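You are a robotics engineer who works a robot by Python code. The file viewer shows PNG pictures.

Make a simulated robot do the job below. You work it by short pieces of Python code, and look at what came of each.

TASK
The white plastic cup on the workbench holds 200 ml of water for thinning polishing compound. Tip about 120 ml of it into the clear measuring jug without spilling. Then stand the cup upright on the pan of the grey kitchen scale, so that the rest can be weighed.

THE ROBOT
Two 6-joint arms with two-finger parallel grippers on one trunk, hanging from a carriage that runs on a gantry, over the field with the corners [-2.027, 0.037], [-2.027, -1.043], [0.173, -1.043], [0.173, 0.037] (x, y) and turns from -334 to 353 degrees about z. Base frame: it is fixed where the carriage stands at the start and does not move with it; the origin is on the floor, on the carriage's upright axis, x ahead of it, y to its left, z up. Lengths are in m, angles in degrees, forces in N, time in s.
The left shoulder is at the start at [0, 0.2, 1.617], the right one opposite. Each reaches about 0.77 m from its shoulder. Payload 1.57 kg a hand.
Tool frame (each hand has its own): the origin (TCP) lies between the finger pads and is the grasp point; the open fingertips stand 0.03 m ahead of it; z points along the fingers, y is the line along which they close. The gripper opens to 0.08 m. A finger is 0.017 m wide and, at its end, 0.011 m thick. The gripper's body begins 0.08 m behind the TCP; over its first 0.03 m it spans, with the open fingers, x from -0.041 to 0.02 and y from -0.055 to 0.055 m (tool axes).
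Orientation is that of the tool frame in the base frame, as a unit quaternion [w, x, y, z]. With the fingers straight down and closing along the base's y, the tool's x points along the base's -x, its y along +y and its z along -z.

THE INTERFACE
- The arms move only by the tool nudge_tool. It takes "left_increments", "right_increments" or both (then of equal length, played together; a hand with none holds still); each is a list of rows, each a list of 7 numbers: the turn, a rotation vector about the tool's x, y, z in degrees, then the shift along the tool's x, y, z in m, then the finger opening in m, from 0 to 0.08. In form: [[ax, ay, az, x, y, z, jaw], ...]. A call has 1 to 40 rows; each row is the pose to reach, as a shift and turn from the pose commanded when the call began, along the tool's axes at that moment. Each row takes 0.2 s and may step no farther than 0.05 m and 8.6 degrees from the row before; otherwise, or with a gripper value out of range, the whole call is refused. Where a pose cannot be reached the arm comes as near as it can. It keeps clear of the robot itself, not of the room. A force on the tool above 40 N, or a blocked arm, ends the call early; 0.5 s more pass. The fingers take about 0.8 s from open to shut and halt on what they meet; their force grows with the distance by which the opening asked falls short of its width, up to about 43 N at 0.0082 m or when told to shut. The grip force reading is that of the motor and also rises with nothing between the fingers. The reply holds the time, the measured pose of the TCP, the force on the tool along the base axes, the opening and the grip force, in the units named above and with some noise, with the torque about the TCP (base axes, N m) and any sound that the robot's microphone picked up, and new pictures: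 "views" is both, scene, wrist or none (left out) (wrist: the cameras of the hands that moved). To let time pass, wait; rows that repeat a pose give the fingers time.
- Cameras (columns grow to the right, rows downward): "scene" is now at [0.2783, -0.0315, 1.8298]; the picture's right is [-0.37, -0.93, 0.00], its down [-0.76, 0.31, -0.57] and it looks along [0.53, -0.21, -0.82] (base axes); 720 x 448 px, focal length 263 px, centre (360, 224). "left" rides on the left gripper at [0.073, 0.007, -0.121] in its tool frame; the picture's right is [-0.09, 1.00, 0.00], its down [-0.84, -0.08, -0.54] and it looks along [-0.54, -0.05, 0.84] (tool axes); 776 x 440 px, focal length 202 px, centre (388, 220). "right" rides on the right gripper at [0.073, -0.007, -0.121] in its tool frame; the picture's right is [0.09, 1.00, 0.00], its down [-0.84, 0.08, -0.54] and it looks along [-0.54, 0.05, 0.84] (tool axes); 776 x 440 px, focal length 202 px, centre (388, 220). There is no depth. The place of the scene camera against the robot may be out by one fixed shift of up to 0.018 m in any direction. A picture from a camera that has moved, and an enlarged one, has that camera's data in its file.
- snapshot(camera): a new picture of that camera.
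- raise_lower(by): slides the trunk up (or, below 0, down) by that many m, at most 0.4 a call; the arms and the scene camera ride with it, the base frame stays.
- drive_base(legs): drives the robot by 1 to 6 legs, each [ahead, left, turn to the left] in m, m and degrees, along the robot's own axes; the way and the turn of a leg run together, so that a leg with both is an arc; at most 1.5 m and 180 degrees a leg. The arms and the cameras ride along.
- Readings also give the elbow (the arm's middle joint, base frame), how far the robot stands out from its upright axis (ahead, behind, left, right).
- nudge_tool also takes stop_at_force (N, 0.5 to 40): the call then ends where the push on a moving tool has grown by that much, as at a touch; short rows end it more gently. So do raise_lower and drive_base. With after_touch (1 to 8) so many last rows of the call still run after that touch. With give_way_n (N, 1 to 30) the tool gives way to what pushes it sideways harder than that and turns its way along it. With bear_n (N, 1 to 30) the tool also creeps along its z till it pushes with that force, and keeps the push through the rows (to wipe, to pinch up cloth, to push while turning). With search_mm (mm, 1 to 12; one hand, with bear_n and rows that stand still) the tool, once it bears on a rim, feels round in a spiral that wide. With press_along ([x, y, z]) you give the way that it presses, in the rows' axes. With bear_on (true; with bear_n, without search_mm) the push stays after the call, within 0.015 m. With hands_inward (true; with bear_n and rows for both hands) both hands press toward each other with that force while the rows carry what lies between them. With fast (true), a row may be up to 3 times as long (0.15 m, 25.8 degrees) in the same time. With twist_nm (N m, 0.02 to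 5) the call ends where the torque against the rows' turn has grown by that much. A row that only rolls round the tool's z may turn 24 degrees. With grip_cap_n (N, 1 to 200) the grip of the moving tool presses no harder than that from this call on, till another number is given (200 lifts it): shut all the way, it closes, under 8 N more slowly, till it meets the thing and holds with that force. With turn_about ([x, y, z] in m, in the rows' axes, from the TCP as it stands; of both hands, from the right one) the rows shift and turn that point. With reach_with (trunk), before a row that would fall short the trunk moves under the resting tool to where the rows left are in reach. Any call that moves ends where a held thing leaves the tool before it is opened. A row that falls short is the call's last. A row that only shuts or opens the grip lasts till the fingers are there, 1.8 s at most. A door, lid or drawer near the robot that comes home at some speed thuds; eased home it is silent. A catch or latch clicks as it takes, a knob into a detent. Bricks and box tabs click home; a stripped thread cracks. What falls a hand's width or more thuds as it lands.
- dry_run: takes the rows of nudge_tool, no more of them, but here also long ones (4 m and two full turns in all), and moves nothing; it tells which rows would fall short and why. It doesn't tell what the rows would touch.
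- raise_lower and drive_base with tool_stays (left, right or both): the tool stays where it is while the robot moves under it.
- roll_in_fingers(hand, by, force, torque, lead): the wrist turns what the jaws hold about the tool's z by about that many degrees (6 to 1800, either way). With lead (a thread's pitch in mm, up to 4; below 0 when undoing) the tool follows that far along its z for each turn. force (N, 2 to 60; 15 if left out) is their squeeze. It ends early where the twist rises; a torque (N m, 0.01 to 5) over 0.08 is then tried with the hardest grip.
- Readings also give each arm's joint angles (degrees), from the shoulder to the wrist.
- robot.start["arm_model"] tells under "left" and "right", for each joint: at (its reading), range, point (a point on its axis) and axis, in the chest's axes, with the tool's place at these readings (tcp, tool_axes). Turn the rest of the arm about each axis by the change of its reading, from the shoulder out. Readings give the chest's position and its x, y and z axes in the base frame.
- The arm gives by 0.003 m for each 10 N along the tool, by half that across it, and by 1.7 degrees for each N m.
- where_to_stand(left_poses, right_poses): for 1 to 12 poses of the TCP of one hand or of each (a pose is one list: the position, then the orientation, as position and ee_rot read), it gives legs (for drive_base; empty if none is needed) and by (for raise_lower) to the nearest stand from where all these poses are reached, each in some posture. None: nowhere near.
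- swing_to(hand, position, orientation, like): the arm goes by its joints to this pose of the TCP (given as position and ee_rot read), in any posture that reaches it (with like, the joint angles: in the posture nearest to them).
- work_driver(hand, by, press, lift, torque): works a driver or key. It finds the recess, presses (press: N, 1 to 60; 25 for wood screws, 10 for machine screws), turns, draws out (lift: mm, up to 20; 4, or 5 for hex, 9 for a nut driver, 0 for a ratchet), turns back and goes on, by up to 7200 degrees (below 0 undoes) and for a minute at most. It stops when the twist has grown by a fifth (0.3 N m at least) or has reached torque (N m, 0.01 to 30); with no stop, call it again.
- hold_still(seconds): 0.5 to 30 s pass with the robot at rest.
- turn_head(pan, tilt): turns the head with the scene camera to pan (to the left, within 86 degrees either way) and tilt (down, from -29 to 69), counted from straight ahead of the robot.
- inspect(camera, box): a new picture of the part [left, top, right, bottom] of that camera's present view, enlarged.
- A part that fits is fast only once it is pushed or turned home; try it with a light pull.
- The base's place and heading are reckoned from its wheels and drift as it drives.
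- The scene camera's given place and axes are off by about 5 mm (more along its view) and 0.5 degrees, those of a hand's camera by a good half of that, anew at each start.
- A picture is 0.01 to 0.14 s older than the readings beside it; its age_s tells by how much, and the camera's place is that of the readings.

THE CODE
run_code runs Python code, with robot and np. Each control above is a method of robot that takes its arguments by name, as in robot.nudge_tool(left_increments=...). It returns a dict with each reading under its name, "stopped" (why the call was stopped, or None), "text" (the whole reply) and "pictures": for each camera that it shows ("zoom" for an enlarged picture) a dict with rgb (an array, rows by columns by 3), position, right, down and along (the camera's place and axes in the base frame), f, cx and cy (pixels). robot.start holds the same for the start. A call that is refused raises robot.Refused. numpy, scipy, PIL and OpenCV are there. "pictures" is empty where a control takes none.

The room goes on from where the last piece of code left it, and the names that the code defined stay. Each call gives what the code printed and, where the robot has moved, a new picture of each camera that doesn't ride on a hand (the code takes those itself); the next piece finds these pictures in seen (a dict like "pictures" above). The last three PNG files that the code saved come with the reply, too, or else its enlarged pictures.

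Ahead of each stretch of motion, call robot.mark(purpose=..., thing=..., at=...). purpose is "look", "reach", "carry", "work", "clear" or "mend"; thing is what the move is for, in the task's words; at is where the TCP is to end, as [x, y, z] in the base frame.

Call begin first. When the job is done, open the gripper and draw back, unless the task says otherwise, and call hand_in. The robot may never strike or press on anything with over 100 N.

Request:
begin()

```text
The code runs in /workdir/runs/start0.
t: 0.0
left_position: [0.3209, 0.2002, 0.9998]
left_ee_rot: [0.248, 0.0, 0.969, 0.0]
left_wrist_force: [0.7, -0.2, 0.7]
left_wrist_torque: [-0.01, 0.01, 0.0]
left_grip_width: 0.08
left_gripper_force: 0.0
left_joint angles: [0.0, -5.4, 0.0, 74.6, 0.0, -40.5, 0.0]
left_elbow: [0.0056, 0.1987, 1.3131]
right_position: [0.3695, -0.2592, 1.0]
right_ee_rot: [0.0, -0.001, 1.0, 0.0]
right_wrist_force: [0.1, 0.4, -0.7]
right_wrist_torque: [0.06, -0.02, 0.01]
right_grip_width: 0.0802
right_gripper_force: 0.1
right_joint angles: [9.2, 34.8, 0.0, 20.2, 0.0, -55.0, -9.2]
right_elbow: [0.197, -0.2309, 1.3871]
trunk travel left (down, up): [-0.616, 0.02]
robot x, y, heading: [-0.0027, 0.0035, -0.1]
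stands out: [0.412, 0.094, 0.263, 0.315]
chest position: [0.0003, -0.0006, 1.6178]
chest axes: [[1.0, 0.0, 0.0], [0.0, 1.0, 0.0], [0.0, 0.0, 1.0]]
head pan, tilt: [-21.9, 55.0]
at 0 s; pictures: scene
```

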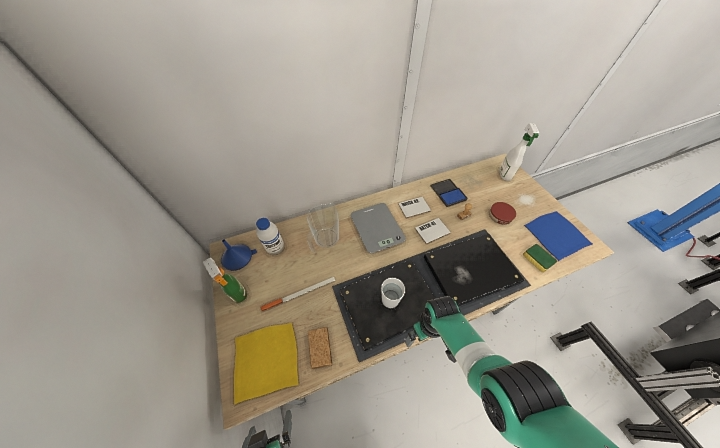

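```python
import json
print({k:(v if k not in ('pictures',) else None) for k,v in robot.start.items()})
from PIL import Image
p=robot.start['pictures']['scene']
print({k:v for k,v in p.items() if k!='rgb'})
z=robot.inspect(camera='scene',box=[280,180,460,340])
Image.fromarray(z['pictures']['zoom']['rgb']).save('z1.png')
print({k:v for k,v in z['pictures']['zoom'].items() if k!='rgb'})
for c in ['left','right']:
    s=robot.snapshot(camera=c)
    Image.fromarray(s['pictures'][c]['rgb']).save(c+'.png')
```

```text
{'stopped': None, 'text': 't: 0.0\nleft_position: [0.3209, 0.2002, 0.9998]\nleft_ee_rot: [0.248, 0.0, 0.969, 0.0]\nleft_wrist_force: [0.7, -0.2, 0.7]\nleft_wrist_torque: [-0.01, 0.01, 0.0]\nleft_grip_width: 0.08\nleft_gripper_force: 0.0\nleft_joint angles: [0.0, -5.4, 0.0, 74.6, 0.0, -40.5, 0.0]\nleft_elbow: [0.0056, 0.1987, 1.3131]\nright_position: [0.3695, -0.2592, 1.0]\nright_ee_rot: [0.0, -0.001, 1.0, 0.0]\nright_wrist_force: [0.1, 0.4, -0.7]\nright_wrist_torque: [0.06, -0.02, 0.01]\nright_grip_width: 0.0802\nright_gripper_force: 0.1\nright_joint angles: [9.2, 34.8, 0.0, 20.2, 0.0, -55.0, -9.2]\nright_elbow: [0.197, -0.2309, 1.3871]\ntrunk travel left (down, up): [-0.616, 0.02]\nrobot x, y, heading: [-0.0027, 0.0035, -0.1]\nstands out: [0.412, 0.094, 0.263, 0.315]\nchest position: [0.0003, -0.0006, 1.6178]\nchest axes: [[1.0, 0.0, 0.0], [0.0, 1.0, 0.0], [0.0, 0.0, 1.0]]\nhead pan, tilt: [-21.9, 55.0]', 't': 0.0, 'left_position': [0.3209, 0.2002, 0.9998], 'left_ee_rot': [0.248, 0.0, 0.969, 0.0], 'left_wrist_force': [0.7, -0.2, 0.7], 'left_wrist_torque': [-0.01, 0.01, 0.0], 'left_grip_width': 0.08, 'left_gripper_force': 0.0, 'left_joint angles': [0.0, -5.4, 0.0, 74.6, 0.0, -40.5, 0.0], 'left_elbow': [0.0056, 0.1987, 1.3131], 'right_position': [0.3695, -0.2592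, 1.0], 'right_ee_rot': [0.0, -0.001, 1.0, 0.0], 'right_wrist_force': [0.1, 0.4, -0.7], 'right_wrist_torque': [0.06, -0.02, 0.01], 'right_grip_width': 0.0802, 'right_gripper_force': 0.1, 'right_joint angles': [9.2, 34.8, 0.0, 20.2, 0.0, -55.0, -9.2], 'right_elbow': [0.197, -0.2309, 1.3871], 'trunk travel left (down, up)': [-0.616, 0.02], 'robot x, y, heading': [-0.0027, 0.0035, -0.1], 'stands out': [0.412, 0.094, 0.263, 0.315], 'chest position': [0.0003, -0.0006, 1.6178], 'chest axes': [[1.0, 0.0, 0.0], [0.0, 1.0, 0.0], [0.0, 0.0, 1.0]], 'head pan, tilt': [-21.9, 55.0], 'pictures': None, 'arm_model': {'left': {'at': [0.0, -5.38, 0.0, 74.58, 0.02, -40.54, -0.04], 'range': [[-107.0, 107.0], [-66.0, 124.0], [0.0, 0.0], [2.0, 147.0], [-164.0, 164.0], [-55.0, 115.0], [-172.0, 172.0]], 'point': [[0.0, 0.1996, 0.0952], [0.0, 0.1996, 0.0], [-0.0085, 0.1996, -0.0904], [0.0049, 0.1996, -0.3047], [0.0633, 0.1996, -0.3626], [0.2128, 0.1996, -0.4194], [0.2463, 0.1996, -0.4809]], 'axis': [[0.0, 0.0, 1.0], [0.0, -1.0, 0.0], [0.0, 0.0, 0.0], [0.0, -1.0, 0.0], [-0.9348, 0.0, 0.3552], [0.0001, -1.0, 0.0004], [-0.4795, 0.0003, 0.8775]], 'slides': [False, False, False, False, False, False, False], 'tcp': [0.3207, 0.1995, -0.6169], 'tool_axes': [[-0.8775, 0.0003, -0.4795], [0.0004, 1.0, -0.0001], [0.4795, -0.0003, -0.8775]]}, 'right': {'at': [9.25, 34.81, 0.0, 20.19, 0.0, -55.0, -9.25], 'range': [[-107.0, 107.0], [-66.0, 124.0], [0.0, 0.0], [2.0, 147.0], [-164.0, 164.0], [-55.0, 115.0], [-172.0, 172.0]], 'point': [[0.0, -0.1996, 0.0952], [0.0, -0.1996, 0.0], [0.0512, -0.2079, -0.0746], [0.1977, -0.2318, -0.2296], [0.2397, -0.2386, -0.3001], [0.3689, -0.2596, -0.3918], [0.3689, -0.2596, -0.4618]], 'axis': [[0.0, 0.0, -1.0], [-0.1607, -0.987, 0.0], [0.0, 0.0, 0.0], [-0.1607, -0.987, 0.0], [0.8085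, -0.1316, -0.5735], [-0.1607, -0.987, 0.0001], [0.0, -0.0001, -1.0]], 'slides': [False, False, False, False, False, False, False], 'tcp': [0.3689, -0.2597, -0.6168], 'tool_axes': [[-1.0, 0.0, 0.0], [0.0, 1.0, -0.0001], [0.0, -0.0001, -1.0]]}}}
{'position': array([ 0.2783, -0.0315,  1.8298]), 'right': array([-0.3736, -0.9276,  0.    ]), 'down': array([-0.7598,  0.306 , -0.5737]), 'along': array([ 0.5321, -0.2143, -0.8191]), 'f': 263.0, 'cx': 360.0, 'cy': 224.0, 'age_s': 0.024}
{'position': array([ 0.2783, -0.0315,  1.8298]), 'right': array([-0.3736, -0.9276,  0.    ]), 'down': array([-0.7598,  0.306 , -0.5737]), 'along': array([ 0.5321, -0.2143, -0.8191]), 'f': 736.4, 'cx': 332.0, 'cy': 123.2, 'age_s': 0.024}
at 0 s; pictures: z1.png, left.png, right.png
```

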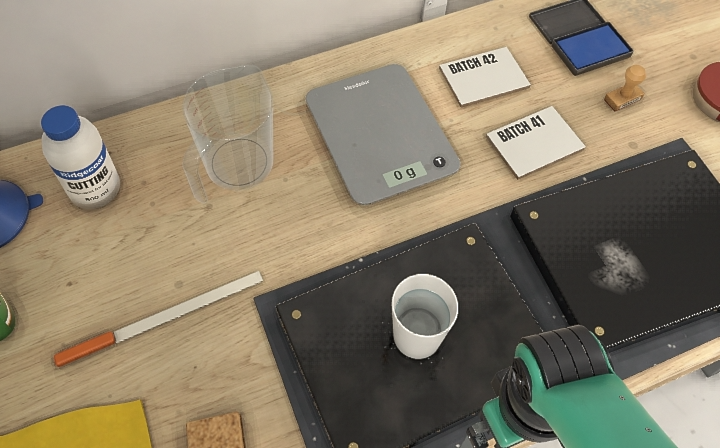

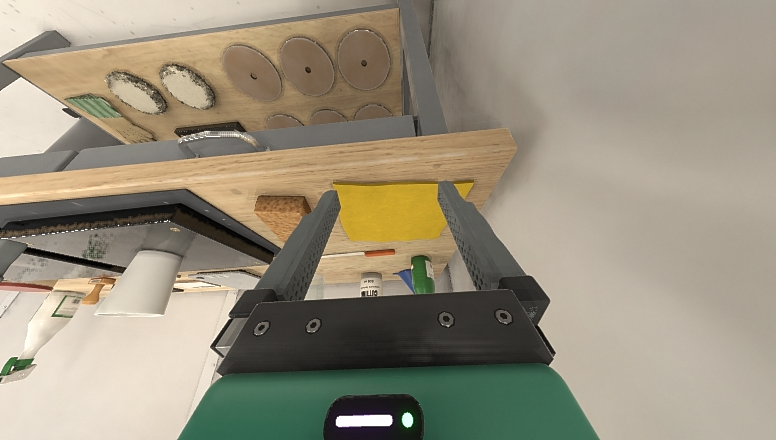

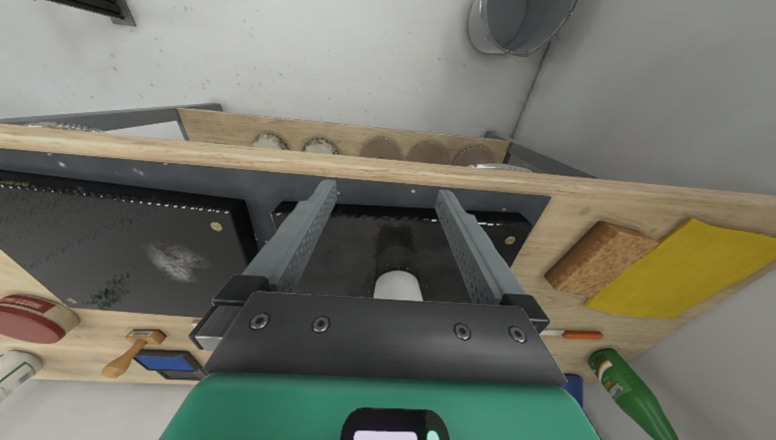

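```python
def zoom(cam,box,name):
    z=robot.inspect(camera=cam,box=box)['pictures']['zoom']
    Image.fromarray(z['rgb']).save(name+'.png')
    print(name,{k:(np.round(v,4) if k!='rgb' else v.shape) for k,v in z.items()})
    return z
zc=zoom('scene',[360,268,424,318],'zc')
zj=zoom('scene',[285,195,365,260],'zj')
zs=zoom('scene',[338,195,418,260],'zs')
```

```text
zc {'position': array([ 0.2783, -0.0315,  1.8298]), 'right': array([-0.3736, -0.9276,  0.    ]), 'down': array([-0.7598,  0.306 , -0.5737]), 'along': array([ 0.5321, -0.2143, -0.8191]), 'f': np.float64(2356.5), 'cx': np.float64(73.3), 'cy': np.float64(-394.2), 'age_s': np.float64(0.024), 'rgb': (448, 720, 3)}
zj {'position': array([ 0.2783, -0.0315,  1.8298]), 'right': array([-0.3736, -0.9276,  0.    ]), 'down': array([-0.7598,  0.306 , -0.5737]), 'along': array([ 0.5321, -0.2143, -0.8191]), 'f': np.float64(1812.7), 'cx': np.float64(601.2), 'cy': np.float64(199.9), 'age_s': np.float64(0.024), 'rgb': (448, 720, 3)}
zs {'position': array([ 0.2783, -0.0315,  1.8298]), 'right': array([-0.3736, -0.9276,  0.    ]), 'down': array([-0.7598,  0.306 , -0.5737]), 'along': array([ 0.5321, -0.2143, -0.8191]), 'f': np.float64(1812.7), 'cx': np.float64(235.9), 'cy': np.float64(199.9), 'age_s': np.float64(0.024), 'rgb': (448, 720, 3)}
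at 0 s; pictures: zc.png, zj.png, zs.png
```

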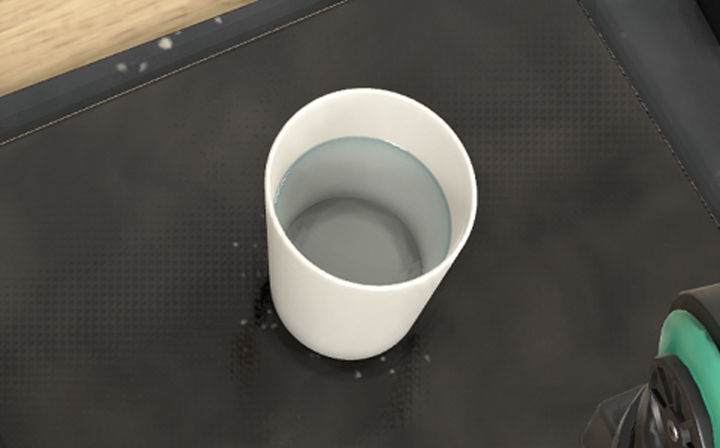

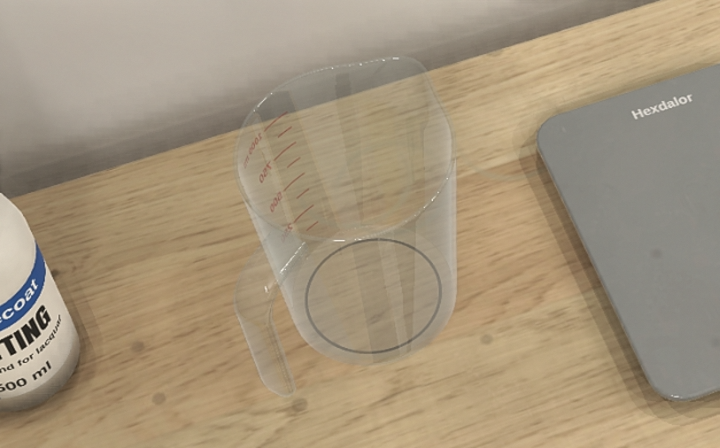

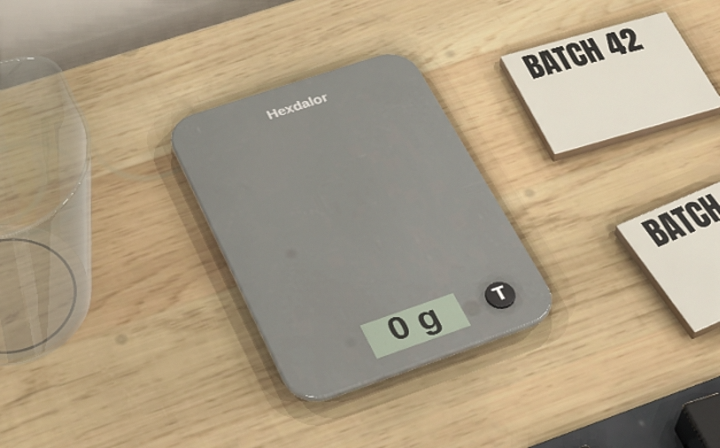

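```python
S0=robot.snapshot(camera='scene')['pictures']['scene']
L0=robot.snapshot(camera='left')['pictures']['left']
R0=robot.snapshot(camera='right')['pictures']['right']
for n,p in (('L0',L0),('R0',R0)): print(n,{k:(np.round(v,4) if k!='rgb' else v.shape) for k,v in p.items()})
zl=zoom('left',[60,190,280,330],'zl')
zr=zoom('right',[190,170,570,350],'zr')
zs2=zoom('scene',[210,230,450,440],'zs2')
```

```text
L0 {'position': array([0.1983, 0.2066, 1.0711]), 'right': array([0.0814, 0.9957, 0.0445]), 'down': array([ 0.4744, -0.0779,  0.8769]), 'along': array([ 0.8765, -0.0503, -0.4787]), 'f': np.float64(202.0), 'cx': np.float64(388.0), 'cy': np.float64(220.0), 'age_s': np.float64(0.021), 'rgb': (440, 776, 3)}
R0 {'position': array([ 0.2959, -0.2675,  1.122 ]), 'right': array([-9.240e-02,  9.957e-01, -1.000e-04]), 'down': array([0.837 , 0.0777, 0.5416]), 'along': array([ 0.5393,  0.05  , -0.8406]), 'f': np.float64(202.0), 'cx': np.float64(388.0), 'cy': np.float64(220.0), 'age_s': np.float64(0.038), 'rgb': (440, 776, 3)}
zl {'position': array([0.1983, 0.2066, 1.0711]), 'right': array([0.0814, 0.9957, 0.0445]), 'down': array([ 0.4744, -0.0779,  0.8769]), 'along': array([ 0.8765, -0.0503, -0.4787]), 'f': np.float64(634.7), 'cx': np.float64(1073.1), 'cy': np.float64(94.3), 'age_s': np.float64(0.021), 'rgb': (440, 776, 3)}
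zr {'position': array([ 0.2959, -0.2675,  1.122 ]), 'right': array([-9.240e-02,  9.957e-01, -1.000e-04]), 'down': array([0.837 , 0.0777, 0.5416]), 'along': array([ 0.5393,  0.05  , -0.8406]), 'f': np.float64(412.4), 'cx': np.float64(404.3), 'cy': np.float64(138.3), 'age_s': np.float64(0.038), 'rgb': (440, 776, 3)}
zs2 {'position': array([ 0.2783, -0.0315,  1.8298]), 'right': array([-0.3736, -0.9276,  0.    ]), 'down': array([-0.7598,  0.306 , -0.5737]), 'along': array([ 0.5321, -0.2143, -0.8191]), 'f': np.float64(561.1), 'cx': np.float64(424.0), 'cy': np.float64(-12.8), 'age_s': np.float64(0.024), 'rgb': (448, 720, 3)}
at 0 s; pictures: zl.png, zr.png, zs2.png
```

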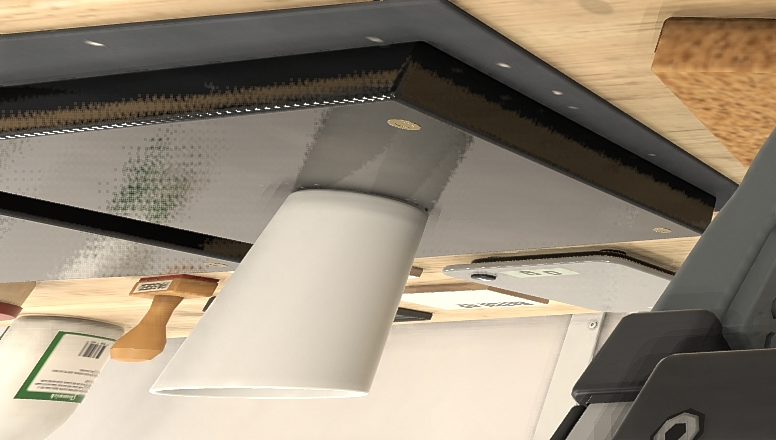

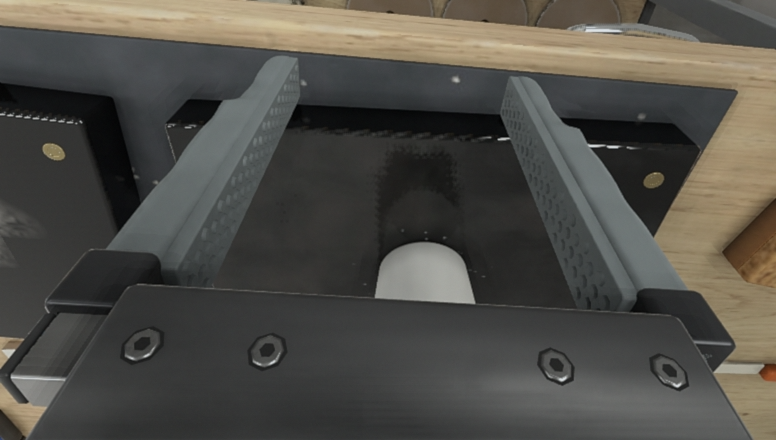

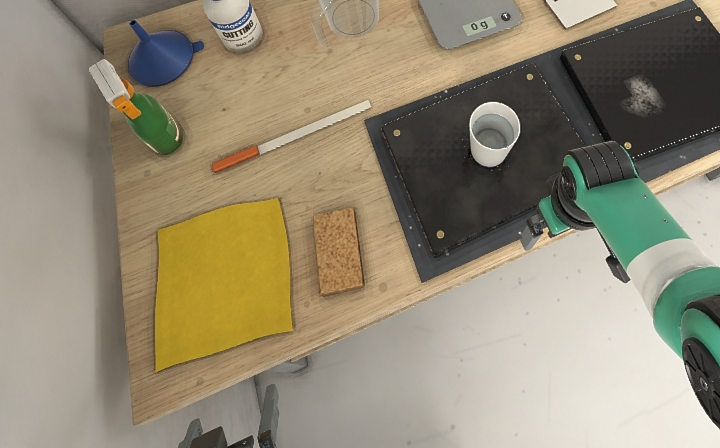

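```python
def ray(p,u,v):
    d=np.array(p['along'])+np.array(p['right'])*(u-p['cx'])/p['f']+np.array(p['down'])*(v-p['cy'])/p['f']
    return np.array(p['position']),d/np.linalg.norm(d)
def tri(*obs):
    A=np.zeros((3,3));b=np.zeros(3);rs=[]
    for p,u,v in obs:
        o,d=ray(p,u,v);M=np.eye(3)-np.outer(d,d);A+=M;b+=M@o;rs.append((o,M))
    x=np.linalg.solve(A,b)
    return np.round(x,4),[round(float(np.linalg.norm(M@(x-o))),4) for o,M in rs]
def onz(p,u,v,z):
    o,d=ray(p,u,v);return o+d*(z-o[2])/d[2]
def proj(p,X):
    d=np.array(X)-p['position'];w=d@p['along']
    return np.stack([p['cx']+p['f']*(d@p['right'])/w,p['cy']+p['f']*(d@p['down'])/w],-1)
print('dot NL',tri((zs2,440,234),(zl,403,124),(zr,653,180)),tri((zl,403,124),(zr,653,180)))
print('dot FL',tri((zs2,396.5,132.5),(zl,661,230)))
print('dot 2NL',tri((zs2,627.5,146),(zr,53,152)))
print('mat NL',tri((zs2,421,281),(zr,737,90)))
print('T',tri((zs,500,295),(zl,483,277)))
print('disp',tri((zs,415,325),(zl,541,272)))
print('bench corner',tri((zs2,136,425),(L0,517,146)))
```

```text
dot NL (array([ 0.4332, -0.1149,  0.9333]), [0.0057, 0.003, 0.0048]) (array([ 0.4316, -0.1097,  0.9329]), [0.0008, 0.0008])
dot FL (array([ 0.6095, -0.1133,  0.9279]), [0.0023, 0.0023])
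dot 2NL (array([ 0.4459, -0.4554,  0.9298]), [0.002, 0.002])
mat NL (array([ 0.386 , -0.0706,  0.9104]), [0.0043, 0.0043])
T (array([ 0.7543, -0.3902,  0.9113]), [0.0031, 0.0031])
disp (array([ 0.7551, -0.3345,  0.9099]), [0.0033, 0.0033])
bench corner (array([0.3735, 0.3436, 0.8925]), [0.0047, 0.0047])
at 0 s; pictures: none, as the robot has not moved
```

```python
zl2=zoom('left',[85,235,205,325],'zl2')
zf=zoom('scene',[235,400,315,448],'zf')
zg=zoom('scene',[390,300,470,360],'zg')
```

```text
zl2 {'position': array([0.1983, 0.2066, 1.0711]), 'right': array([0.0814, 0.9957, 0.0445]), 'down': array([ 0.4744, -0.0779,  0.8769]), 'along': array([ 0.8765, -0.0503, -0.4787]), 'f': np.float64(987.4), 'cx': np.float64(1576.0), 'cy': np.float64(-73.3), 'age_s': np.float64(0.021), 'rgb': (440, 776, 3)}
zf {'position': array([ 0.2783, -0.0315,  1.8298]), 'right': array([-0.3736, -0.9276,  0.    ]), 'down': array([-0.7598,  0.306 , -0.5737]), 'along': array([ 0.5321, -0.2143, -0.8191]), 'f': np.float64(2367.0), 'cx': np.float64(1125.0), 'cy': np.float64(-1568.0), 'age_s': np.float64(0.024), 'rgb': (448, 720, 3)}
zg {'position': array([ 0.2783, -0.0315,  1.8298]), 'right': array([-0.3736, -0.9276,  0.    ]), 'down': array([-0.7598,  0.306 , -0.5737]), 'along': array([ 0.5321, -0.2143, -0.8191]), 'f': np.float64(1963.7), 'cx': np.float64(-162.7), 'cy': np.float64(-567.5), 'age_s': np.float64(0.024), 'rgb': (448, 720, 3)}
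at 0 s; pictures: zl2.png, zf.png, zg.png
```

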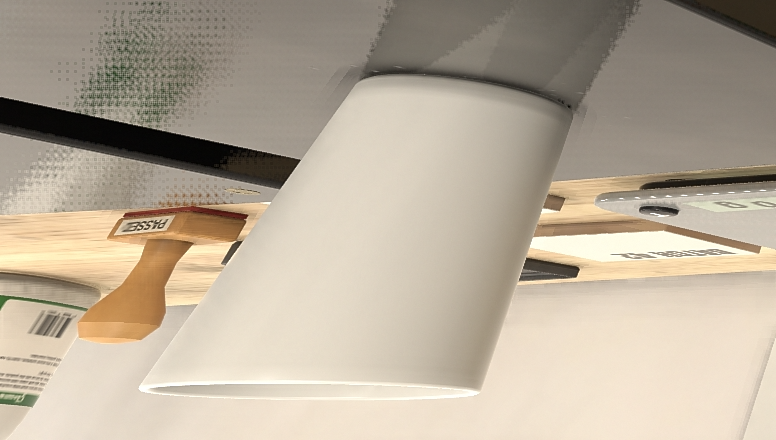

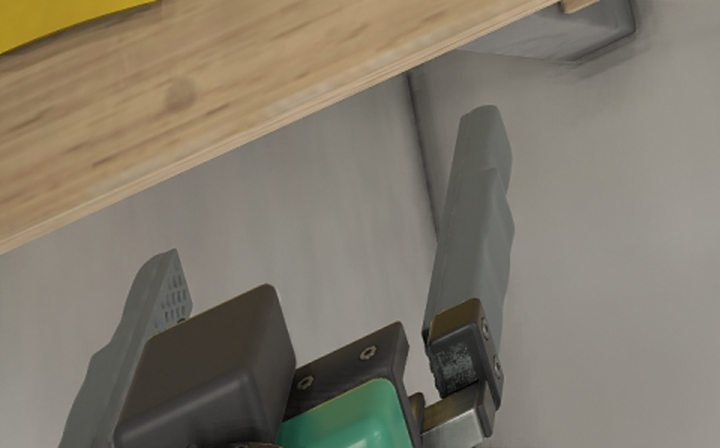

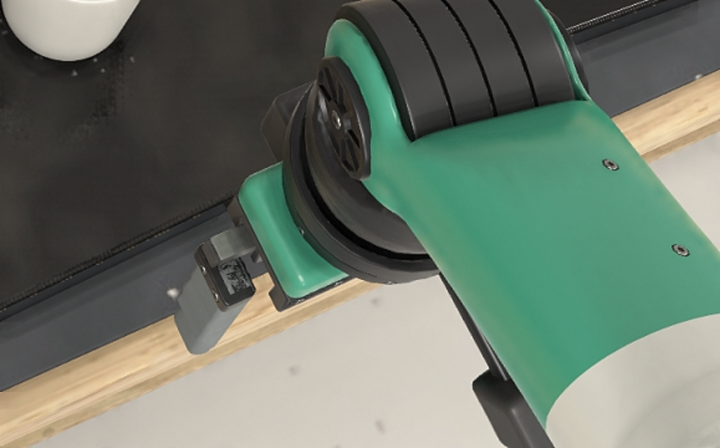

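```python
from scipy.spatial.transform import Rotation as Rot
from scipy.optimize import least_squares
def Rq(q): return Rot.from_quat([q[1],q[2],q[3],q[0]]).as_matrix()
st=robot.start
RL=Rq(st['left_ee_rot']);PL=np.array(st['left_position']);RR=Rq(st['right_ee_rot']);PR=np.array(st['right_position'])
for sy in (1,-1):
    for sx in (1,-1):
        X=PL+RL@np.array([sx*0.0085,sy*0.04,0.03]); print('L',sx,sy,np.round(X,4),np.round(proj(zf,X)))
for sx in (1,-1):
  for yy in (0.04,0.048):
    X=PR+RR@np.array([sx*0.0085,yy,0.03]); print('R',sx,np.round(X,4),np.round(proj(zg,X)))
# tips in hand cameras
for sy in (1,-1):
    for sx in (1,-1):
        X=PR+RR@np.array([sx*0.0085,sy*0.04,0.03]); print('Rcam',sx,sy,np.round(proj(zr,X)), np.round(proj(L0,PL+RL@np.array([sx*0.0085,sy*0.04,0.03]))))
```

```text
L 1 1 [0.3279 0.2402 0.9694] [173. 328.]
L -1 1 [0.3428 0.2402 0.9776] [156. 269.]
L 1 -1 [0.3279 0.1602 0.9694] [452. 197.]
L -1 -1 [0.3428 0.1602 0.9776] [434. 139.]
R 1 [ 0.3609 -0.2192  0.97  ] [194. 362.]
R 1 [ 0.3609 -0.2112  0.97  ] [176. 370.]
R -1 [ 0.3779 -0.2192  0.97  ] [174. 319.]
R -1 [ 0.3779 -0.2112  0.97  ] [157. 327.]
Rcam 1 1 [509.  78.] [438. 182.]
Rcam -1 1 [500. 115.] [437. 201.]
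Rcam 1 -1 [308.  61.] [339. 190.]
Rcam -1 -1 [310. 100.] [343. 209.]
at 0 s; pictures: none, as the robot has not moved
```

```python
import cv2
def contour(p,thr,seed):
    g=cv2.cvtColor(p['rgb'],cv2.COLOR_RGB2GRAY)
    m=(g>thr).astype(np.uint8)
    cs,_=cv2.findContours(m,cv2.RETR_EXTERNAL,cv2.CHAIN_APPROX_NONE)
    for c in cs:
        if cv2.pointPolygonTest(c,seed,False)>0: return c[:,0,:].astype(float)+0.5
cc=contour(zc,135,(370,320))
print(len(cc),cc.min(0),cc.max(0))
def adj(p,dp,dr):
    q=dict(p);M=Rot.from_rotvec(dr).as_matrix()
    q['position']=np.array(p['position'])+dp
    for k in('right','down','along'): q[k]=M@np.array(p[k])
    return q
th=np.linspace(0,2*np.pi,180,endpoint=False)
def circ(c,r,z): return np.stack([c[0]+r*np.cos(th),c[1]+r*np.sin(th),np.full_like(th,z)],1)
def hull_dist(P2,pts):
    h=cv2.convexHull(P2.astype(np.float32))[:,0,:].astype(float)
    # signed dist to convex polygon
    idx=cv2.convexHull(P2.astype(np.float32),returnPoints=False)[:,0];h=P2[idx]
    e=np.roll(h,-1,0)-h;n=np.stack([e[:,1],-e[:,0]],1);n/=np.linalg.norm(n,axis=1)[:,None]+1e-12
    if ((h.mean(0)-h[0])@n[0])>0:n=-n
    return np.max((pts[:,None,:]-h[None])[...,0]*n[None,:,0]+(pts[:,None,:]-h[None])[...,1]*n[None,:,1],1)
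def curve_dist(P2,pts):
    a=P2;b=np.roll(P2,-1,0);e=b-a
    t=np.clip(((pts[:,None]-a[None])*e[None]).sum(-1)/((e*e).sum(-1)[None]+1e-12),0,1)
    return np.min(np.linalg.norm(pts[:,None]-(a[None]+t[...,None]*e[None]),axis=-1),1)
ptsL=np.array([[139,388],[250,236],[357,85],[400,74],[470,77],[530,89],[571,110],[526,255],[481,392],[400,400],[300,400],[200,396]],float)
rimL=np.array([[250,381],[350,382],[420,385]],float)
ptsR=np.array([[376,297],[379,270],[392,251],[425,241],[455,249],[468,269],[474,302]],float)
rimS=np.array([[380,288],[330,276],[290,243],[430,275],[460,248]],float)
feat=[[(zs2,'S',440,234),(zl,'L',403,124),(zr,'R',653,180)],[(zs2,'S',396.5,132.5),(zl,'L',661,230)],[(zs2,'S',627.5,146),(zr,'R',53,152)],[(zs2,'S',421,281),(zr,'R',737,90)],[(zs,'S',500,295),(zl2,'L',659,211)]]
def res(x):
    D={'S':(x[0:3],x[3:6]),'L':(x[6:9],x[9:12]),'R':(x[12:15],x[15:18])}
    c=x[18:20];z0,h,rb,rt=x[20:24]
    r=list(x[0:3]/0.011)+list(x[3:6]/0.006)+list(x[6:9]/0.002)+list(x[9:12]/0.004)+list(x[12:15]/0.002)+list(x[15:18]/0.004)
    F=x[24:].reshape(-1,3)
    for f,X in zip(feat,F):
        for p,k,u,v in f: r+=list((proj(adj(p,*D[k]),X)-[u,v])/1.0)
    r+=[(F[0,2]-F[1,2])/0.0005,(F[0,2]-z0)/0.0007]
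    P=np.vstack([circ(c,rb,z0+0.001),circ(c,rt,z0+h)]);T=circ(c,rt,z0+h)
    r+=list(hull_dist(proj(adj(zc,*D['S']),P),cc[::25])/1.5)
    r+=list(curve_dist(proj(adj(zc,*D['S']),T),rimS)/3)
    r+=list(hull_dist(proj(adj(zl2,*D['L']),P),ptsL)/1.5)
    r+=list(curve_dist(proj(adj(zl2,*D['L']),T),rimL)/2)
    r+=list(hull_dist(proj(adj(zr,*D['R']),P),ptsR)/1.5)
    q=adj(zf,*D['S'])
    r+=list((proj(q,PL+RL@np.array([-0.007,0.04,0.03]))-[176,249])/5)+list((proj(q,PL+RL@np.array([-0.007,-0.04,0.03]))-[463,115])/5)
    return np.array(r)
x0=np.r_[np.zeros(18),0.52,-0.24,0.93,0.1,0.028,0.037,0.43,-0.11,0.93,0.61,-0.11,0.93,0.445,-0.45,0.93,0.386,-0.07,0.91,0.754,-0.39,0.91]
sol=least_squares(res,x0,x_scale=0.01);x=sol.x
np.set_printoptions(precision=4,suppress=True,linewidth=150)
print(sol.cost);print(x[:18].reshape(3,6));print('cup',x[18:24]);print(x[24:].reshape(-1,3))
cov=np.linalg.inv(sol.jac.T@sol.jac);print(np.sqrt(np.diag(cov))[18:24])
print(np.round(sol.fun,1))
DS=(x[0:3].copy(),x[3:6].copy());DL=(x[6:9].copy(),x[9:12].copy());DR=(x[12:15].copy(),x[15:18].copy());cup=x[18:24].copy()
```

```text
696 [265.5  88.5] [476.5 359.5]
13.910435371070163
[[-0.0067  0.0057 -0.004   0.0027 -0.0041  0.0018]
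 [-0.0006 -0.      0.0021 -0.0023 -0.0018 -0.0037]
 [ 0.0016  0.0001 -0.0022 -0.0011 -0.0004 -0.0003]]
cup [ 0.5204 -0.2343  0.934   0.101   0.0286  0.0368]
[[ 0.431  -0.1129  0.9347]
 [ 0.6008 -0.1066  0.9348]
 [ 0.4397 -0.4428  0.9389]
 [ 0.3867 -0.0633  0.9008]
 [ 0.7439 -0.3788  0.9192]]
[0.002  0.0019 0.0021 0.0006 0.0003 0.0002]
[-0.6  0.5 -0.4  0.5 -0.7  0.3 -0.3 -0.   1.1 -0.6 -0.5 -0.9  0.8  0.1 -1.1 -0.3 -0.1 -0.1  0.9 -0.2  0.4 -0.1 -0.  -0.4  0.8  0.1  0.3 -0.2  0.3
  0.   0.1  0.1  0.1  1.1 -0.2  0.4 -0.  -0.  -0.  -0.  -0.2  1.   0.2 -0.1  0.1  0.1  0.2  0.4  0.4 -0.1  0.1 -0.4 -0.7 -0.2  0.5 -0.1  0.2  0.2
  0.4  0.7  0.5  0.2  0.3 -0.2 -0.3 -0.5  0.1 -0.4 -0.3  0.2  0.7  0.9  0.9  0.6  0.4  0.5 -0.8 -0.2 -0.5  1.1  1.1 -1.  -0.1  0.6  0.6  0.4 -0.2
  0.5  0.4  0.1 -0.   0.9 -0.4 -0.2  0.4  0.9 -0.7  0.9 -0.7 -1.1  0.5]
at 0 s; pictures: none, as the robot has not moved
```

```python
zjA=adj(zj,*DS);zsA=adj(zs,*DS);zcA=adj(zc,*DS);S0A=adj(S0,*DS)
zb=0.899
ring=np.array([[306,300],[375,238],[441,290],[372,353],[325,258],[425,257],[322,335],[422,333]],float)
rim=np.array([[236,165],[245,120],[275,88],[320,68],[245,203],[275,229],[335,241],[390,229],[430,202],[453,160]],float)
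def rj(x):
    return np.r_[curve_dist(proj(zjA,circ(x[:2],x[2],zb+0.004)),ring),curve_dist(proj(zjA,circ(x[:2],x[3],zb+x[4])),rim)]
s=least_squares(rj,[0.8,-0.13,0.04,0.055,0.15],x_scale=0.01);print(s.x,np.round(s.fun,1));jug=s.x
im=zj['rgb'].copy()
for P in (circ(jug[:2],jug[2],zb+0.004),circ(jug[:2],jug[3],zb+jug[4])):
    for u,v in proj(zjA,P)[::3]: cv2.circle(im,(int(u),int(v)),1,(255,0,0),-1)
Image.fromarray(im).save('jfit.png')
print('spout',onz(zjA,418,60,zb+jug[4]),'handle top',onz(zjA,240,290,zb+jug[4]-0.02))
for n,uv in dict(FL=(165,115),FR=(408,47),NR=(561,317),NL=(298,409),T=(500,295),disp=(415,325),dispFL=(360,324),dispFR=(454,293)).items(): print(n,onz(zsA,*uv,0.919))
wl=np.array([[276,200],[295,163],[325,142],[360,136],[400,146],[435,178],[451,225],[447,255]],float)
def rw(x): return curve_dist(proj(zcA,circ(cup[:2],x[0],cup[2]+x[1])),wl)
s=least_squares(rw,[0.032,0.07],x_scale=0.01);print('water',s.x,np.round(s.fun,1))
for n,uv in dict(bottle=(275,247),backL=(208,243),backR=(505,154),frontL=(224,429),frontR=(612,253),file1=(263,308),file2=(334,279),spray=(238,297)).items(): print(n,onz(S0A,*uv,zb))
```

```text
[ 0.8633 -0.1112  0.0405  0.0591  0.1492] [0.5 0.6 0.4 0.2 0.5 0.8 1.  0.8 2.7 0.  0.5 0.4 2.1 2.  0.6 1.  0.4 0.1]
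spout [ 0.9076 -0.1677  1.0482] handle top [ 0.8116 -0.0361  1.0282]
FL [ 0.9438 -0.2428  0.919 ]
FR [ 0.9369 -0.409   0.919 ]
NR [ 0.717  -0.4051  0.919 ]
NL [ 0.7184 -0.2387  0.919 ]
T [ 0.7439 -0.3789  0.919 ]
disp [ 0.744  -0.3237  0.919 ]
dispFL [ 0.7566 -0.2942  0.919 ]
dispFR [ 0.7553 -0.3544  0.919 ]
water [0.0318 0.0692] [0.2 0.6 0.1 0.2 0.6 0.5 0.1 0.7]
bottle [0.9023 0.0979 0.899 ]
backL [1.0245 0.3501 0.899 ]
backR [ 1.0122 -1.1445  0.899 ]
frontL [0.3722 0.3463 0.899 ]
frontR [ 0.372  -1.1432  0.899 ]
file1 [0.671  0.1865 0.899 ]
file2 [ 0.6809 -0.0805  0.899 ]
spray [0.7447 0.2635 0.899 ]
at 0 s; pictures: jfit.png
```

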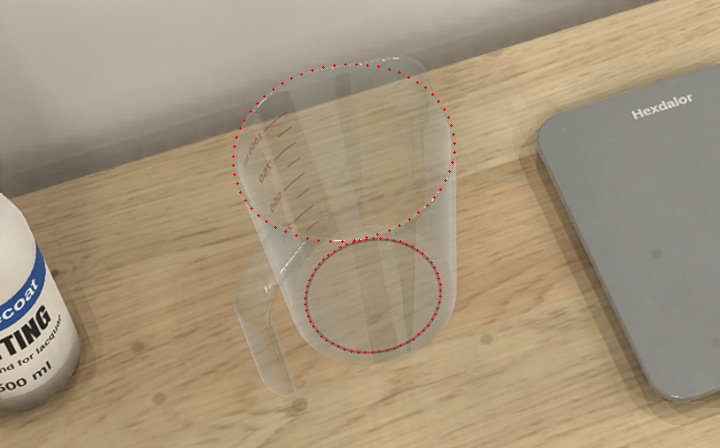

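```python
AM=robot.start['arm_model']
def fk(q,hand='right',pts=False):
    m=AM[hand];R=np.eye(3);t=np.zeros(3);P=[]
    for i in range(7):
        a=np.array(m['axis'][i]);p=np.array(m['point'][i])
        P.append(R@p+t)
        if np.linalg.norm(a)<0.5: continue
        Ri=Rot.from_rotvec(a/np.linalg.norm(a)*np.radians(q[i]-m['at'][i])).as_matrix()
        t=R@(p-Ri@p)+t;R=R@Ri
    pos=R@np.array(m['tcp'])+t;Rt=R@np.array(m['tool_axes']).T
    return (pos,Rt,np.array(P)) if pts else (pos,Rt)
def Rz(d): return Rot.from_euler('z',d,degrees=True).as_matrix()
RNG=np.array(AM['right']['range']);IDX=[0,1,3,4,5,6]
def ik(pos,R,stand,q0,hand='right'):
    cx,cy,hd,cz=stand;Rb=Rz(hd)
    p=Rb.T@(pos-np.array([cx,cy,cz]));Rt=Rb.T@R
    def f(v):
        q=np.zeros(7);q[IDX]=v;a,b=fk(q,hand)
        return np.r_[(a-p)*100,Rot.from_matrix(b@Rt.T).as_rotvec()*20]
    v0=np.clip(np.array(q0,float)[IDX],RNG[IDX,0]+1e-3,RNG[IDX,1]-1e-3)
    s=least_squares(f,v0,bounds=(RNG[IDX,0],RNG[IDX,1]),max_nfev=60)
    q=np.zeros(7);q[IDX]=s.x
    return q,np.linalg.norm(s.fun)
def Rtool(p,yaw):
    p=np.radians(p)
    z=np.array([np.cos(p),0,-np.sin(p)]);y=np.array([0,1.,0]);return Rz(yaw)@np.stack([np.cross(y,z),y,z],1)
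CH,RB,RT=0.101,0.0286,0.0368
HG=0.048
def pour_pose(p,yaw,phi,tilt,lip):
    d=Rz(yaw+phi)@np.array([1.,0,0]);ax=np.cross([0,0,1.],d)
    T=Rot.from_rotvec(ax*np.radians(tilt)).as_matrix()
    return lip-T@(d*RT+np.array([0,0,CH-HG])),T@Rtool(p,yaw),d
# liquid model
def vol_tilt(tilt,rb,rt,H,head=0.0):
    z=(np.arange(400)+.5)/400*H;r=rb+(rt-rb)*z/H;t=np.radians(tilt)
    x0=rt-((H-z)*np.cos(t)+head)/max(np.sin(t),1e-9)
    c=np.clip(x0/r,-1,1);A=r*r*(np.arccos(c)-c*np.sqrt(1-c*c));return A.sum()*H/400*1e6
for t in (35,40,45,50,55,60,64,66,68,70,72,75): print(t,round(vol_tilt(t,0.027,0.035,0.098),1),round(vol_tilt(t,0.0275,0.0358,0.099),1))
print('wall left',onz(S0A,208,243,zb),onz(S0A,222,448,0.0),onz(adj(zf,*DS),408,72,0.0),tri((adj(zf,*DS),440,250),(R0,520,120)))
```

```text
35 210.8 220.7
40 195.2 204.1
45 177.8 185.6
50 157.9 164.5
55 134.6 139.7
60 106.7 110.3
64 83.7 86.3
66 72.6 74.7
68 61.9 63.6
70 51.8 53.1
72 42.2 43.2
75 29.0 29.5
wall left [1.0245 0.3501 0.899 ] [0.391  0.7246 0.    ] [0.4568 0.3982 0.    ] (array([0.3603, 0.3963, 0.0105]), [0.0003, 0.0003])
at 0 s; pictures: none, as the robot has not moved
```

```python
import itertools,time
JC=np.array([0.863,-0.111]);ZR=1.048
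G=np.array([cup[0],cup[1],cup[2]+HG]);SC=np.array([0.84,-0.324,0.919+HG])
def margin(q):
    return min(np.min(q[IDX]-RNG[IDX,0]),np.min(RNG[IDX,1]-q[IDX]),q[3]-20)
def evalst(stand,p,yg,yp,phi,ys,verbose=False):
    poses=[(G-0.09*Rtool(p,yg)[:,2],Rtool(p,yg)),(G,Rtool(p,yg)),(G+[0.05,0,0.09],Rtool(p,yg))]
    for t,h in ((0,0.09),(40,0.05),(55,0.04),(68,0.03)):
        d=Rz(yp+phi)@np.array([1.,0,0]);lip=np.r_[JC,ZR+h]-d*(0.03 if t else 0.07)
        poses.append(pour_pose(p,yp,phi,t,lip)[:2])
    poses.append((SC+[0,0,0.06],Rtool(p,ys)));poses.append((SC,Rtool(p,ys)));poses.append((SC-0.08*Rtool(p,ys)[:,2],Rtool(p,ys)))
    q=np.array([stand[2],0,0,100,0,-40,0.]);m=1e9;Q=[]
    for P,R in poses:
        q,e=ik(P,R,stand,q)
        if verbose: print(np.round(P,3),np.round(q),round(e,2))
        if e>0.05 and not verbose: return -e,None
        m=min(m,margin(q));Q.append(q)
    return m,np.array(Q)
t0=time.time();out=[]
for hd,cy,cz,p in itertools.product((30,40,50),(-0.1,-0.17,-0.24),(1.36,1.42,1.48),(20,30)):
    stand=(0.165,cy,hd,cz)
    lh=np.array([0.165,cy,0])+np.array([[0.35,0.255,0],[0.35,0.145,0],[0.1,0.263,0]])@Rz(hd).T
    if lh[:,0].max()>0.34 or lh[:,1].max()>0.32: continue
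    sh=np.array([0.165,cy,0])+Rz(hd)@np.array([0,-0.2,0])
    yy=np.degrees(np.arctan2(G[1]-sh[1],G[0]-sh[0]))
    m,Q=evalst(stand,p,yy,15,90,0)
    out.append((round(m,1),stand,p,round(yy),np.round(sh[:2],3),np.round(lh.max(0)[:2],3)))
for o in sorted(out,key=lambda o:-o[0])[:20]: print(o)
print(time.time()-t0)
```

```text
(np.float64(7.4), (0.165, -0.17, 50, 1.48), 30, 18, array([ 0.318, -0.299]), array([0.279, 0.262]))
(np.float64(6.2), (0.165, -0.17, 40, 1.42), 30, 21, array([ 0.294, -0.323]), array([0.34, 0.25]))
(np.float64(5.6), (0.165, -0.24, 50, 1.42), 30, 34, array([ 0.318, -0.369]), array([0.279, 0.192]))
(np.float64(3.2), (0.165, -0.24, 50, 1.48), 30, 34, array([ 0.318, -0.369]), array([0.279, 0.192]))
(np.float64(3.1), (0.165, -0.24, 40, 1.42), 30, 35, array([ 0.294, -0.393]), array([0.34, 0.18]))
(np.float64(2.9), (0.165, -0.24, 40, 1.36), 20, 35, array([ 0.294, -0.393]), array([0.34, 0.18]))
(np.float64(2.8), (0.165, -0.17, 50, 1.42), 20, 18, array([ 0.318, -0.299]), array([0.279, 0.262]))
(np.float64(2.4), (0.165, -0.17, 40, 1.48), 30, 21, array([ 0.294, -0.323]), array([0.34, 0.25]))
(np.float64(0.3), (0.165, -0.17, 50, 1.42), 30, 18, array([ 0.318, -0.299]), array([0.279, 0.262]))
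(np.float64(-0.1), (0.165, -0.17, 40, 1.36), 20, 21, array([ 0.294, -0.323]), array([0.34, 0.25]))
(np.float64(-0.1), (0.165, -0.24, 40, 1.42), 20, 35, array([ 0.294, -0.393]), array([0.34, 0.18]))
(np.float64(-0.1), (0.165, -0.24, 40, 1.48), 20, 35, array([ 0.294, -0.393]), array([0.34, 0.18]))
(np.float64(-0.1), (0.165, -0.24, 50, 1.36), 20, 34, array([ 0.318, -0.369]), array([0.279, 0.192]))
(np.float64(-0.2), (0.165, -0.17, 40, 1.42), 20, 21, array([ 0.294, -0.323]), array([0.34, 0.25]))
(np.float64(-0.2), (0.165, -0.24, 50, 1.42), 20, 34, array([ 0.318, -0.369]), array([0.279, 0.192]))
(np.float64(-0.3), (0.165, -0.17, 40, 1.36), 30, 21, array([ 0.294, -0.323]), array([0.34, 0.25]))
(np.float64(-0.3), (0.165, -0.24, 50, 1.36), 30, 34, array([ 0.318, -0.369]), array([0.279, 0.192]))
(np.float64(-0.4), (0.165, -0.17, 40, 1.48), 20, 21, array([ 0.294, -0.323]), array([0.34, 0.25]))
(np.float64(-0.4), (0.165, -0.24, 40, 1.36), 30, 35, array([ 0.294, -0.393]), array([0.34, 0.18]))
(np.float64(-0.4), (0.165, -0.24, 50, 1.48), 20, 34, array([ 0.318, -0.369]), array([0.279, 0.192]))
7.5661420822143555
at 0 s; pictures: none, as the robot has not moved
```

```python
print(evalst((0.165,-0.17,50,1.48),30,18,15,90,0,True)[0])
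from scipy.optimize import minimize
def obj(v):
    cy,hd,cz,p,yg,yp,phi,ys=v
    stand=(0.165,cy/100,hd,cz/100)
    lh=np.array([0.165,cy/100,0])+np.array([[0.35,0.255,0],[0.35,0.145,0],[0.1,0.263,0]])@Rz(hd).T
    pen=max(0,lh[:,0].max()-0.32)*500+max(0,lh[:,1].max()-0.30)*500+max(0,p-35)*2+max(0,hd-60)+max(0,65-phi)
    m,Q=evalst(stand,p,yg,yp,phi,ys)
    if Q is None: return 50-m+pen
    return -m+pen+0.01*np.abs(np.diff(Q,axis=0)).sum()
t0=time.time()
r=minimize(obj,[-17,50,146,30,18,15,90,0],method='Nelder-Mead',options=dict(maxfev=160,initial_simplex=np.array([-17,50,146,30,18,15,90,0])+np.vstack([np.zeros(8),np.diag([-3,5,-3,4,10,10,-15,10])])))
print(r.x,r.fun,time.time()-t0)
v=r.x;print(evalst((0.165,v[0]/100,v[1],v[2]/100),*v[3:],True)[0])
```

```text
[ 0.446 -0.258  1.027] [ 30. -59.   0. 116.  30.   3. -29.] 0.0
[ 0.52  -0.234  0.982] [  31.  -42.    0.  104.  164.    3. -164.] 0.12
[ 0.57  -0.234  1.072] [  28.  -40.    0.  127.  164.   28. -164.] 1.49
[ 0.891 -0.214  1.085] [  38.   23.    0.   68.  164.   29. -167.] 3.79
[ 0.887 -0.2    1.081] [  32.   23.    0.   64.  132.   30. -171.] 0.0
[ 0.887 -0.202  1.088] [  29.   24.    0.   58.  109.   31. -161.] 0.0
[ 0.887 -0.201  1.092] [  27.   26.    0.   50.   89.   35. -152.] 0.0
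[ 0.84  -0.324  1.027] [  50.   12.    0.   71.  164.   22. -165.] 2.16
[ 0.84  -0.324  0.967] [  52.   19.    0.   46.  164.    4. -165.] 1.13
[ 0.771 -0.324  1.007] [  49.   -1.    0.   83.  164.   21. -165.] 2.07
2.842170943040401e-14
[-19.4781  43.4506 148.7617  32.8735  25.7975  21.6688  80.2695   1.5729] -4.537883239204724 70.60747838020325
[ 0.452 -0.267  1.031] [ 18. -53.   0. 119.  -0.  -9.   0.] 0.0
[ 0.52  -0.234  0.982] [ 18. -36.   0. 104.   0. -11.  -0.] 0.0
[ 0.57  -0.234  1.072] [ 30. -33.   0. 126.  17. -38. -21.] 0.0
[ 0.885 -0.215  1.085] [ 36.  29.   0.  62.  20. -36. -24.] 0.0
[ 0.882 -0.201  1.081] [ 22.  31.   0.  56. -40. -36.   0.] 0.0
[ 0.883 -0.203  1.088] [ 18.  33.   0.  48. -60. -39.   8.] 0.0
[ 0.882 -0.202  1.092] [ 16.  37.   0.  36. -79. -42.  18.] 0.0
[ 0.84  -0.324  1.027] [ 42.  17.   0.  67.  -0. -27.   0.] 0.0
[ 0.84  -0.324  0.967] [42. 24.  0. 39. -1. -6.  1.] 0.0
[ 0.773 -0.326  1.01 ] [ 42.   3.   0.  81.  -0. -28.   0.] 0.0
12.669042519420877
at 0 s; pictures: none, as the robot has not moved
```

```python
L0A=adj(L0,*DL);R0A=adj(R0,*DR)
print('bench edge (left cam)',[onz(L0A,u,v,zb) for u,v in ((300,170),(400,160),(515,148))])
def ease(n):
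    s=np.arange(1,n+1)/n;return 0.5-0.5*np.cos(np.pi*s)
def interp(A,B,s):
    rv=Rot.from_matrix(B[1]@A[1].T).as_rotvec()
    return (A[0]+(B[0]-A[0])*s,Rot.from_rotvec(rv*s).as_matrix()@A[1])
def rows_of(poses,jaw,base=None):
    P0,R0_=base if base is not None else cmd
    jaw=np.broadcast_to(jaw,len(poses))
    return [[*map(float,np.degrees(Rot.from_matrix(R0_.T@R).as_rotvec())),*map(float,R0_.T@(P-P0)),float(j)] for (P,R),j in zip(poses,jaw)]
def meas(r): return np.array(r['right_position']),Rq(r['right_ee_rot'])
cmd=(PR.copy(),Rtool(90,0))
PITCH=32;RG=Rtool(PITCH,0)
pre=(G-0.10*RG[:,2],RG)
path=[interp(cmd,pre,s) for s in ease(12)]
print(pre[0]);print(robot.dry_run(right_increments=rows_of(path,0.08))['text'])
q=np.array(robot.start['right_joint angles'])
for stand,P in (((0,0,0,1.617),pre),((0,0,0,1.48),pre),((0,0,0,1.48),(G,RG)),((0,0,0,1.48),(np.array([0.62,-0.24,1.10]),RG))):
    q,e=ik(*P,stand,q);print(np.round(q),round(e,2))
def ev2(stand,p,yp,phi,ys):
    poses=[(np.array([0.62,-0.25,1.10]),Rtool(p,5))]
    for t,h in ((0,0.10),(40,0.055),(55,0.04),(68,0.03)):
        d=Rz(yp+phi)@np.array([1.,0,0]);lip=np.r_[JC,ZR+h]-d*(0.03 if t else 0.07)
        poses.append(pour_pose(p,yp,phi,t,lip)[:2])
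    poses+= [(SC+[0,0,0.06],Rtool(p,ys)),(SC,Rtool(p,ys)),(SC-0.08*Rtool(p,ys)[:,2],Rtool(p,ys))]
    q=np.array([20,-20,0,110,0,-30,0.])
    for P,R in poses:
        q,e=ik(P,R,stand,q);print('  ',np.round(P,3),np.round(q),round(e,2))
for a in (((0.165,-0.19,45,1.48),32,20,85,0),((0.165,-0.19,45,1.48),32,10,85,0),((0.165,-0.17,48,1.48),32,20,88,0)):
    print(a);ev2(*a)
```

```text
bench edge (left cam) [array([0.3745, 0.0919, 0.899 ]), array([0.3735, 0.2131, 0.899 ]), array([0.3717, 0.3433, 0.899 ])]
[ 0.4356 -0.2343  1.035 ]
right hand would fall short: row 2, 3, 4, 5, 6 (row 2: joint 5 at its end (1 is at the shoulder); short by 0.004 m and 3.0 degrees; another posture of the arm reaches the last pose; with reach_with the robot looks for a place from which the rows are in reach)
[   8.    9.    0.   44.  126.   -8. -131.] 0.0
[  8.  -4.   0.  97.  12. -36. -14.] 0.0
[  6.  16.   0.  58.  18. -17. -20.] 0.0
[  5.  34.   0.  58.   8. -34. -10.] 0.0
((0.165, -0.19, 45, 1.48), 32, 20, 85, 0)
   [ 0.62 -0.25  1.1 ] [ 17. -25.   0. 130. -24. -52.  28.] 0.0
   [ 0.891 -0.214  1.095] [ 38.  28.   0.  67.  17. -39. -21.] 0.0
   [ 0.887 -0.2    1.086] [ 24.  28.   0.  60. -41. -34.   1.] 0.0
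   [ 0.887 -0.202  1.088] [ 21.  30.   0.  52. -64. -35.  11.] 0.0
   [ 0.887 -0.201  1.092] [ 19.  33.   0.  42. -84. -38.  21.] 0.0
   [ 0.84  -0.324  1.027] [ 44.  15.   0.  71.  -2. -28.   3.] 0.0
   [ 0.84  -0.324  0.967] [44. 21.  0. 46. -7. -9.  7.] 0.0
   [ 0.772 -0.324  1.009] [ 44.   2.   0.  84.  -3. -28.   3.] 0.0
((0.165, -0.19, 45, 1.48), 32, 10, 85, 0)
   [ 0.62 -0.25  1.1 ] [ 17. -25.   0. 130. -24. -52.  28.] 0.0
   [ 0.872 -0.217  1.095] [ 33.  23.   0.  75.  -3. -40.   3.] 0.0
   [ 0.871 -0.203  1.086] [ 20.  29.   0.  59. -53. -45.  17.] 0.0
   [ 0.871 -0.205  1.088] [ 17.  33.   0.  47. -70. -47.  23.] 0.0
   [ 0.871 -0.204  1.092] [ 15.  39.   0.  31. -86. -52.  30.] 0.0
   [ 0.84  -0.324  1.027] [ 44.  15.   0.  71.  -2. -28.   3.] 0.0
   [ 0.84  -0.324  0.967] [44. 21.  0. 46. -7. -9.  7.] 0.0
   [ 0.772 -0.324  1.009] [ 44.   2.   0.  84.  -3. -28.   3.] 0.0
((0.165, -0.17, 48, 1.48), 32, 20, 88, 0)
   [ 0.62 -0.25  1.1 ] [ 30. -28.   0. 132. -15. -47.  17.] 0.0
   [ 0.896 -0.213  1.095] [ 44.  27.   0.  69.  22. -41. -26.] 0.0
   [ 0.892 -0.199  1.086] [ 31.  25.   0.  64. -36. -31.  -4.] 0.0
   [ 0.892 -0.201  1.088] [ 28.  26.   0.  57. -63. -30.   9.] 0.0
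   [ 0.892 -0.199  1.092] [ 26.  28.   0.  49. -86. -33.  21.] 0.0
   [ 0.84  -0.324  1.027] [ 51.  14.   0.  73.   6. -29.  -7.] 0.0
   [ 0.84  -0.324  0.967] [ 51.  19.   0.  49.  16. -11. -18.] 0.0
   [ 0.772 -0.324  1.009] [ 52.   1.   0.  86.   8. -29.  -9.] 0.0
at 0 s; pictures: scene
```

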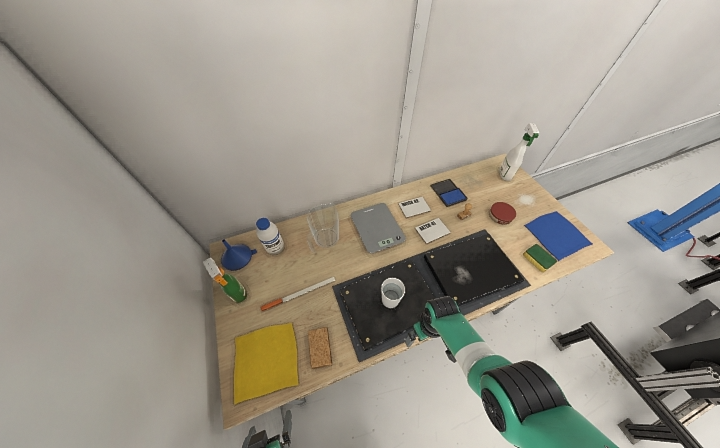

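```python
YG=np.degrees(np.arctan2(G[1]+0.1996,G[0]));RG=Rtool(PITCH,YG);print(YG)
pre=(G-0.088*(Rz(YG)@[1,0,0])+[0,0,0.062],Rtool(42,YG))
stand0=(0.0003,-0.0006,0,1.6178)
q0=np.array(robot.start['right_joint angles']);q1,e=ik(*pre,stand0,[4,10,0,50,0,-20,0]);print(pre[0],np.round(q1,1),e)
def fkw(q,stand):
    p,R=fk(q);return Rz(stand[2])@p+[stand[0],stand[1],stand[3]],Rz(stand[2])@R
def orth(R): return Rot.from_matrix(R).as_matrix()
A0=fkw(q0,stand0);path=[]
for s in ease(10):
    P,R=fkw(q0+(q1-q0)*s,stand0);P=P+(cmd[0]-A0[0])*(1-s)
    path.append((P,orth(R)));print(np.round(P,3),np.round(P+0.03*R[:,2],3))
print(robot.dry_run(right_increments=rows_of(path,0.08))['text'])
```

```text
-3.813139957842264
[ 0.4326 -0.2284  1.044 ] [  3.7   5.9   0.   60.3  -0.3 -18.2   0.4] 4.818706607952473e-14
[ 0.372 -0.259  0.998] [ 0.373 -0.259  0.968]
[ 0.38  -0.257  0.995] [ 0.382 -0.258  0.965]
[ 0.39  -0.255  0.991] [ 0.396 -0.256  0.962]
[ 0.403 -0.251  0.991] [ 0.411 -0.253  0.962]
[ 0.414 -0.247  0.995] [ 0.426 -0.248  0.968]
[ 0.423 -0.242  1.005] [ 0.439 -0.243  0.979]
[ 0.429 -0.237  1.018] [ 0.447 -0.238  0.994]
[ 0.432 -0.232  1.031] [ 0.452 -0.234  1.009]
[ 0.432 -0.229  1.04 ] [ 0.454 -0.231  1.02 ]
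[ 0.433 -0.228  1.044] [ 0.455 -0.23   1.024]
every row is in reach
at 0 s; pictures: scene
```

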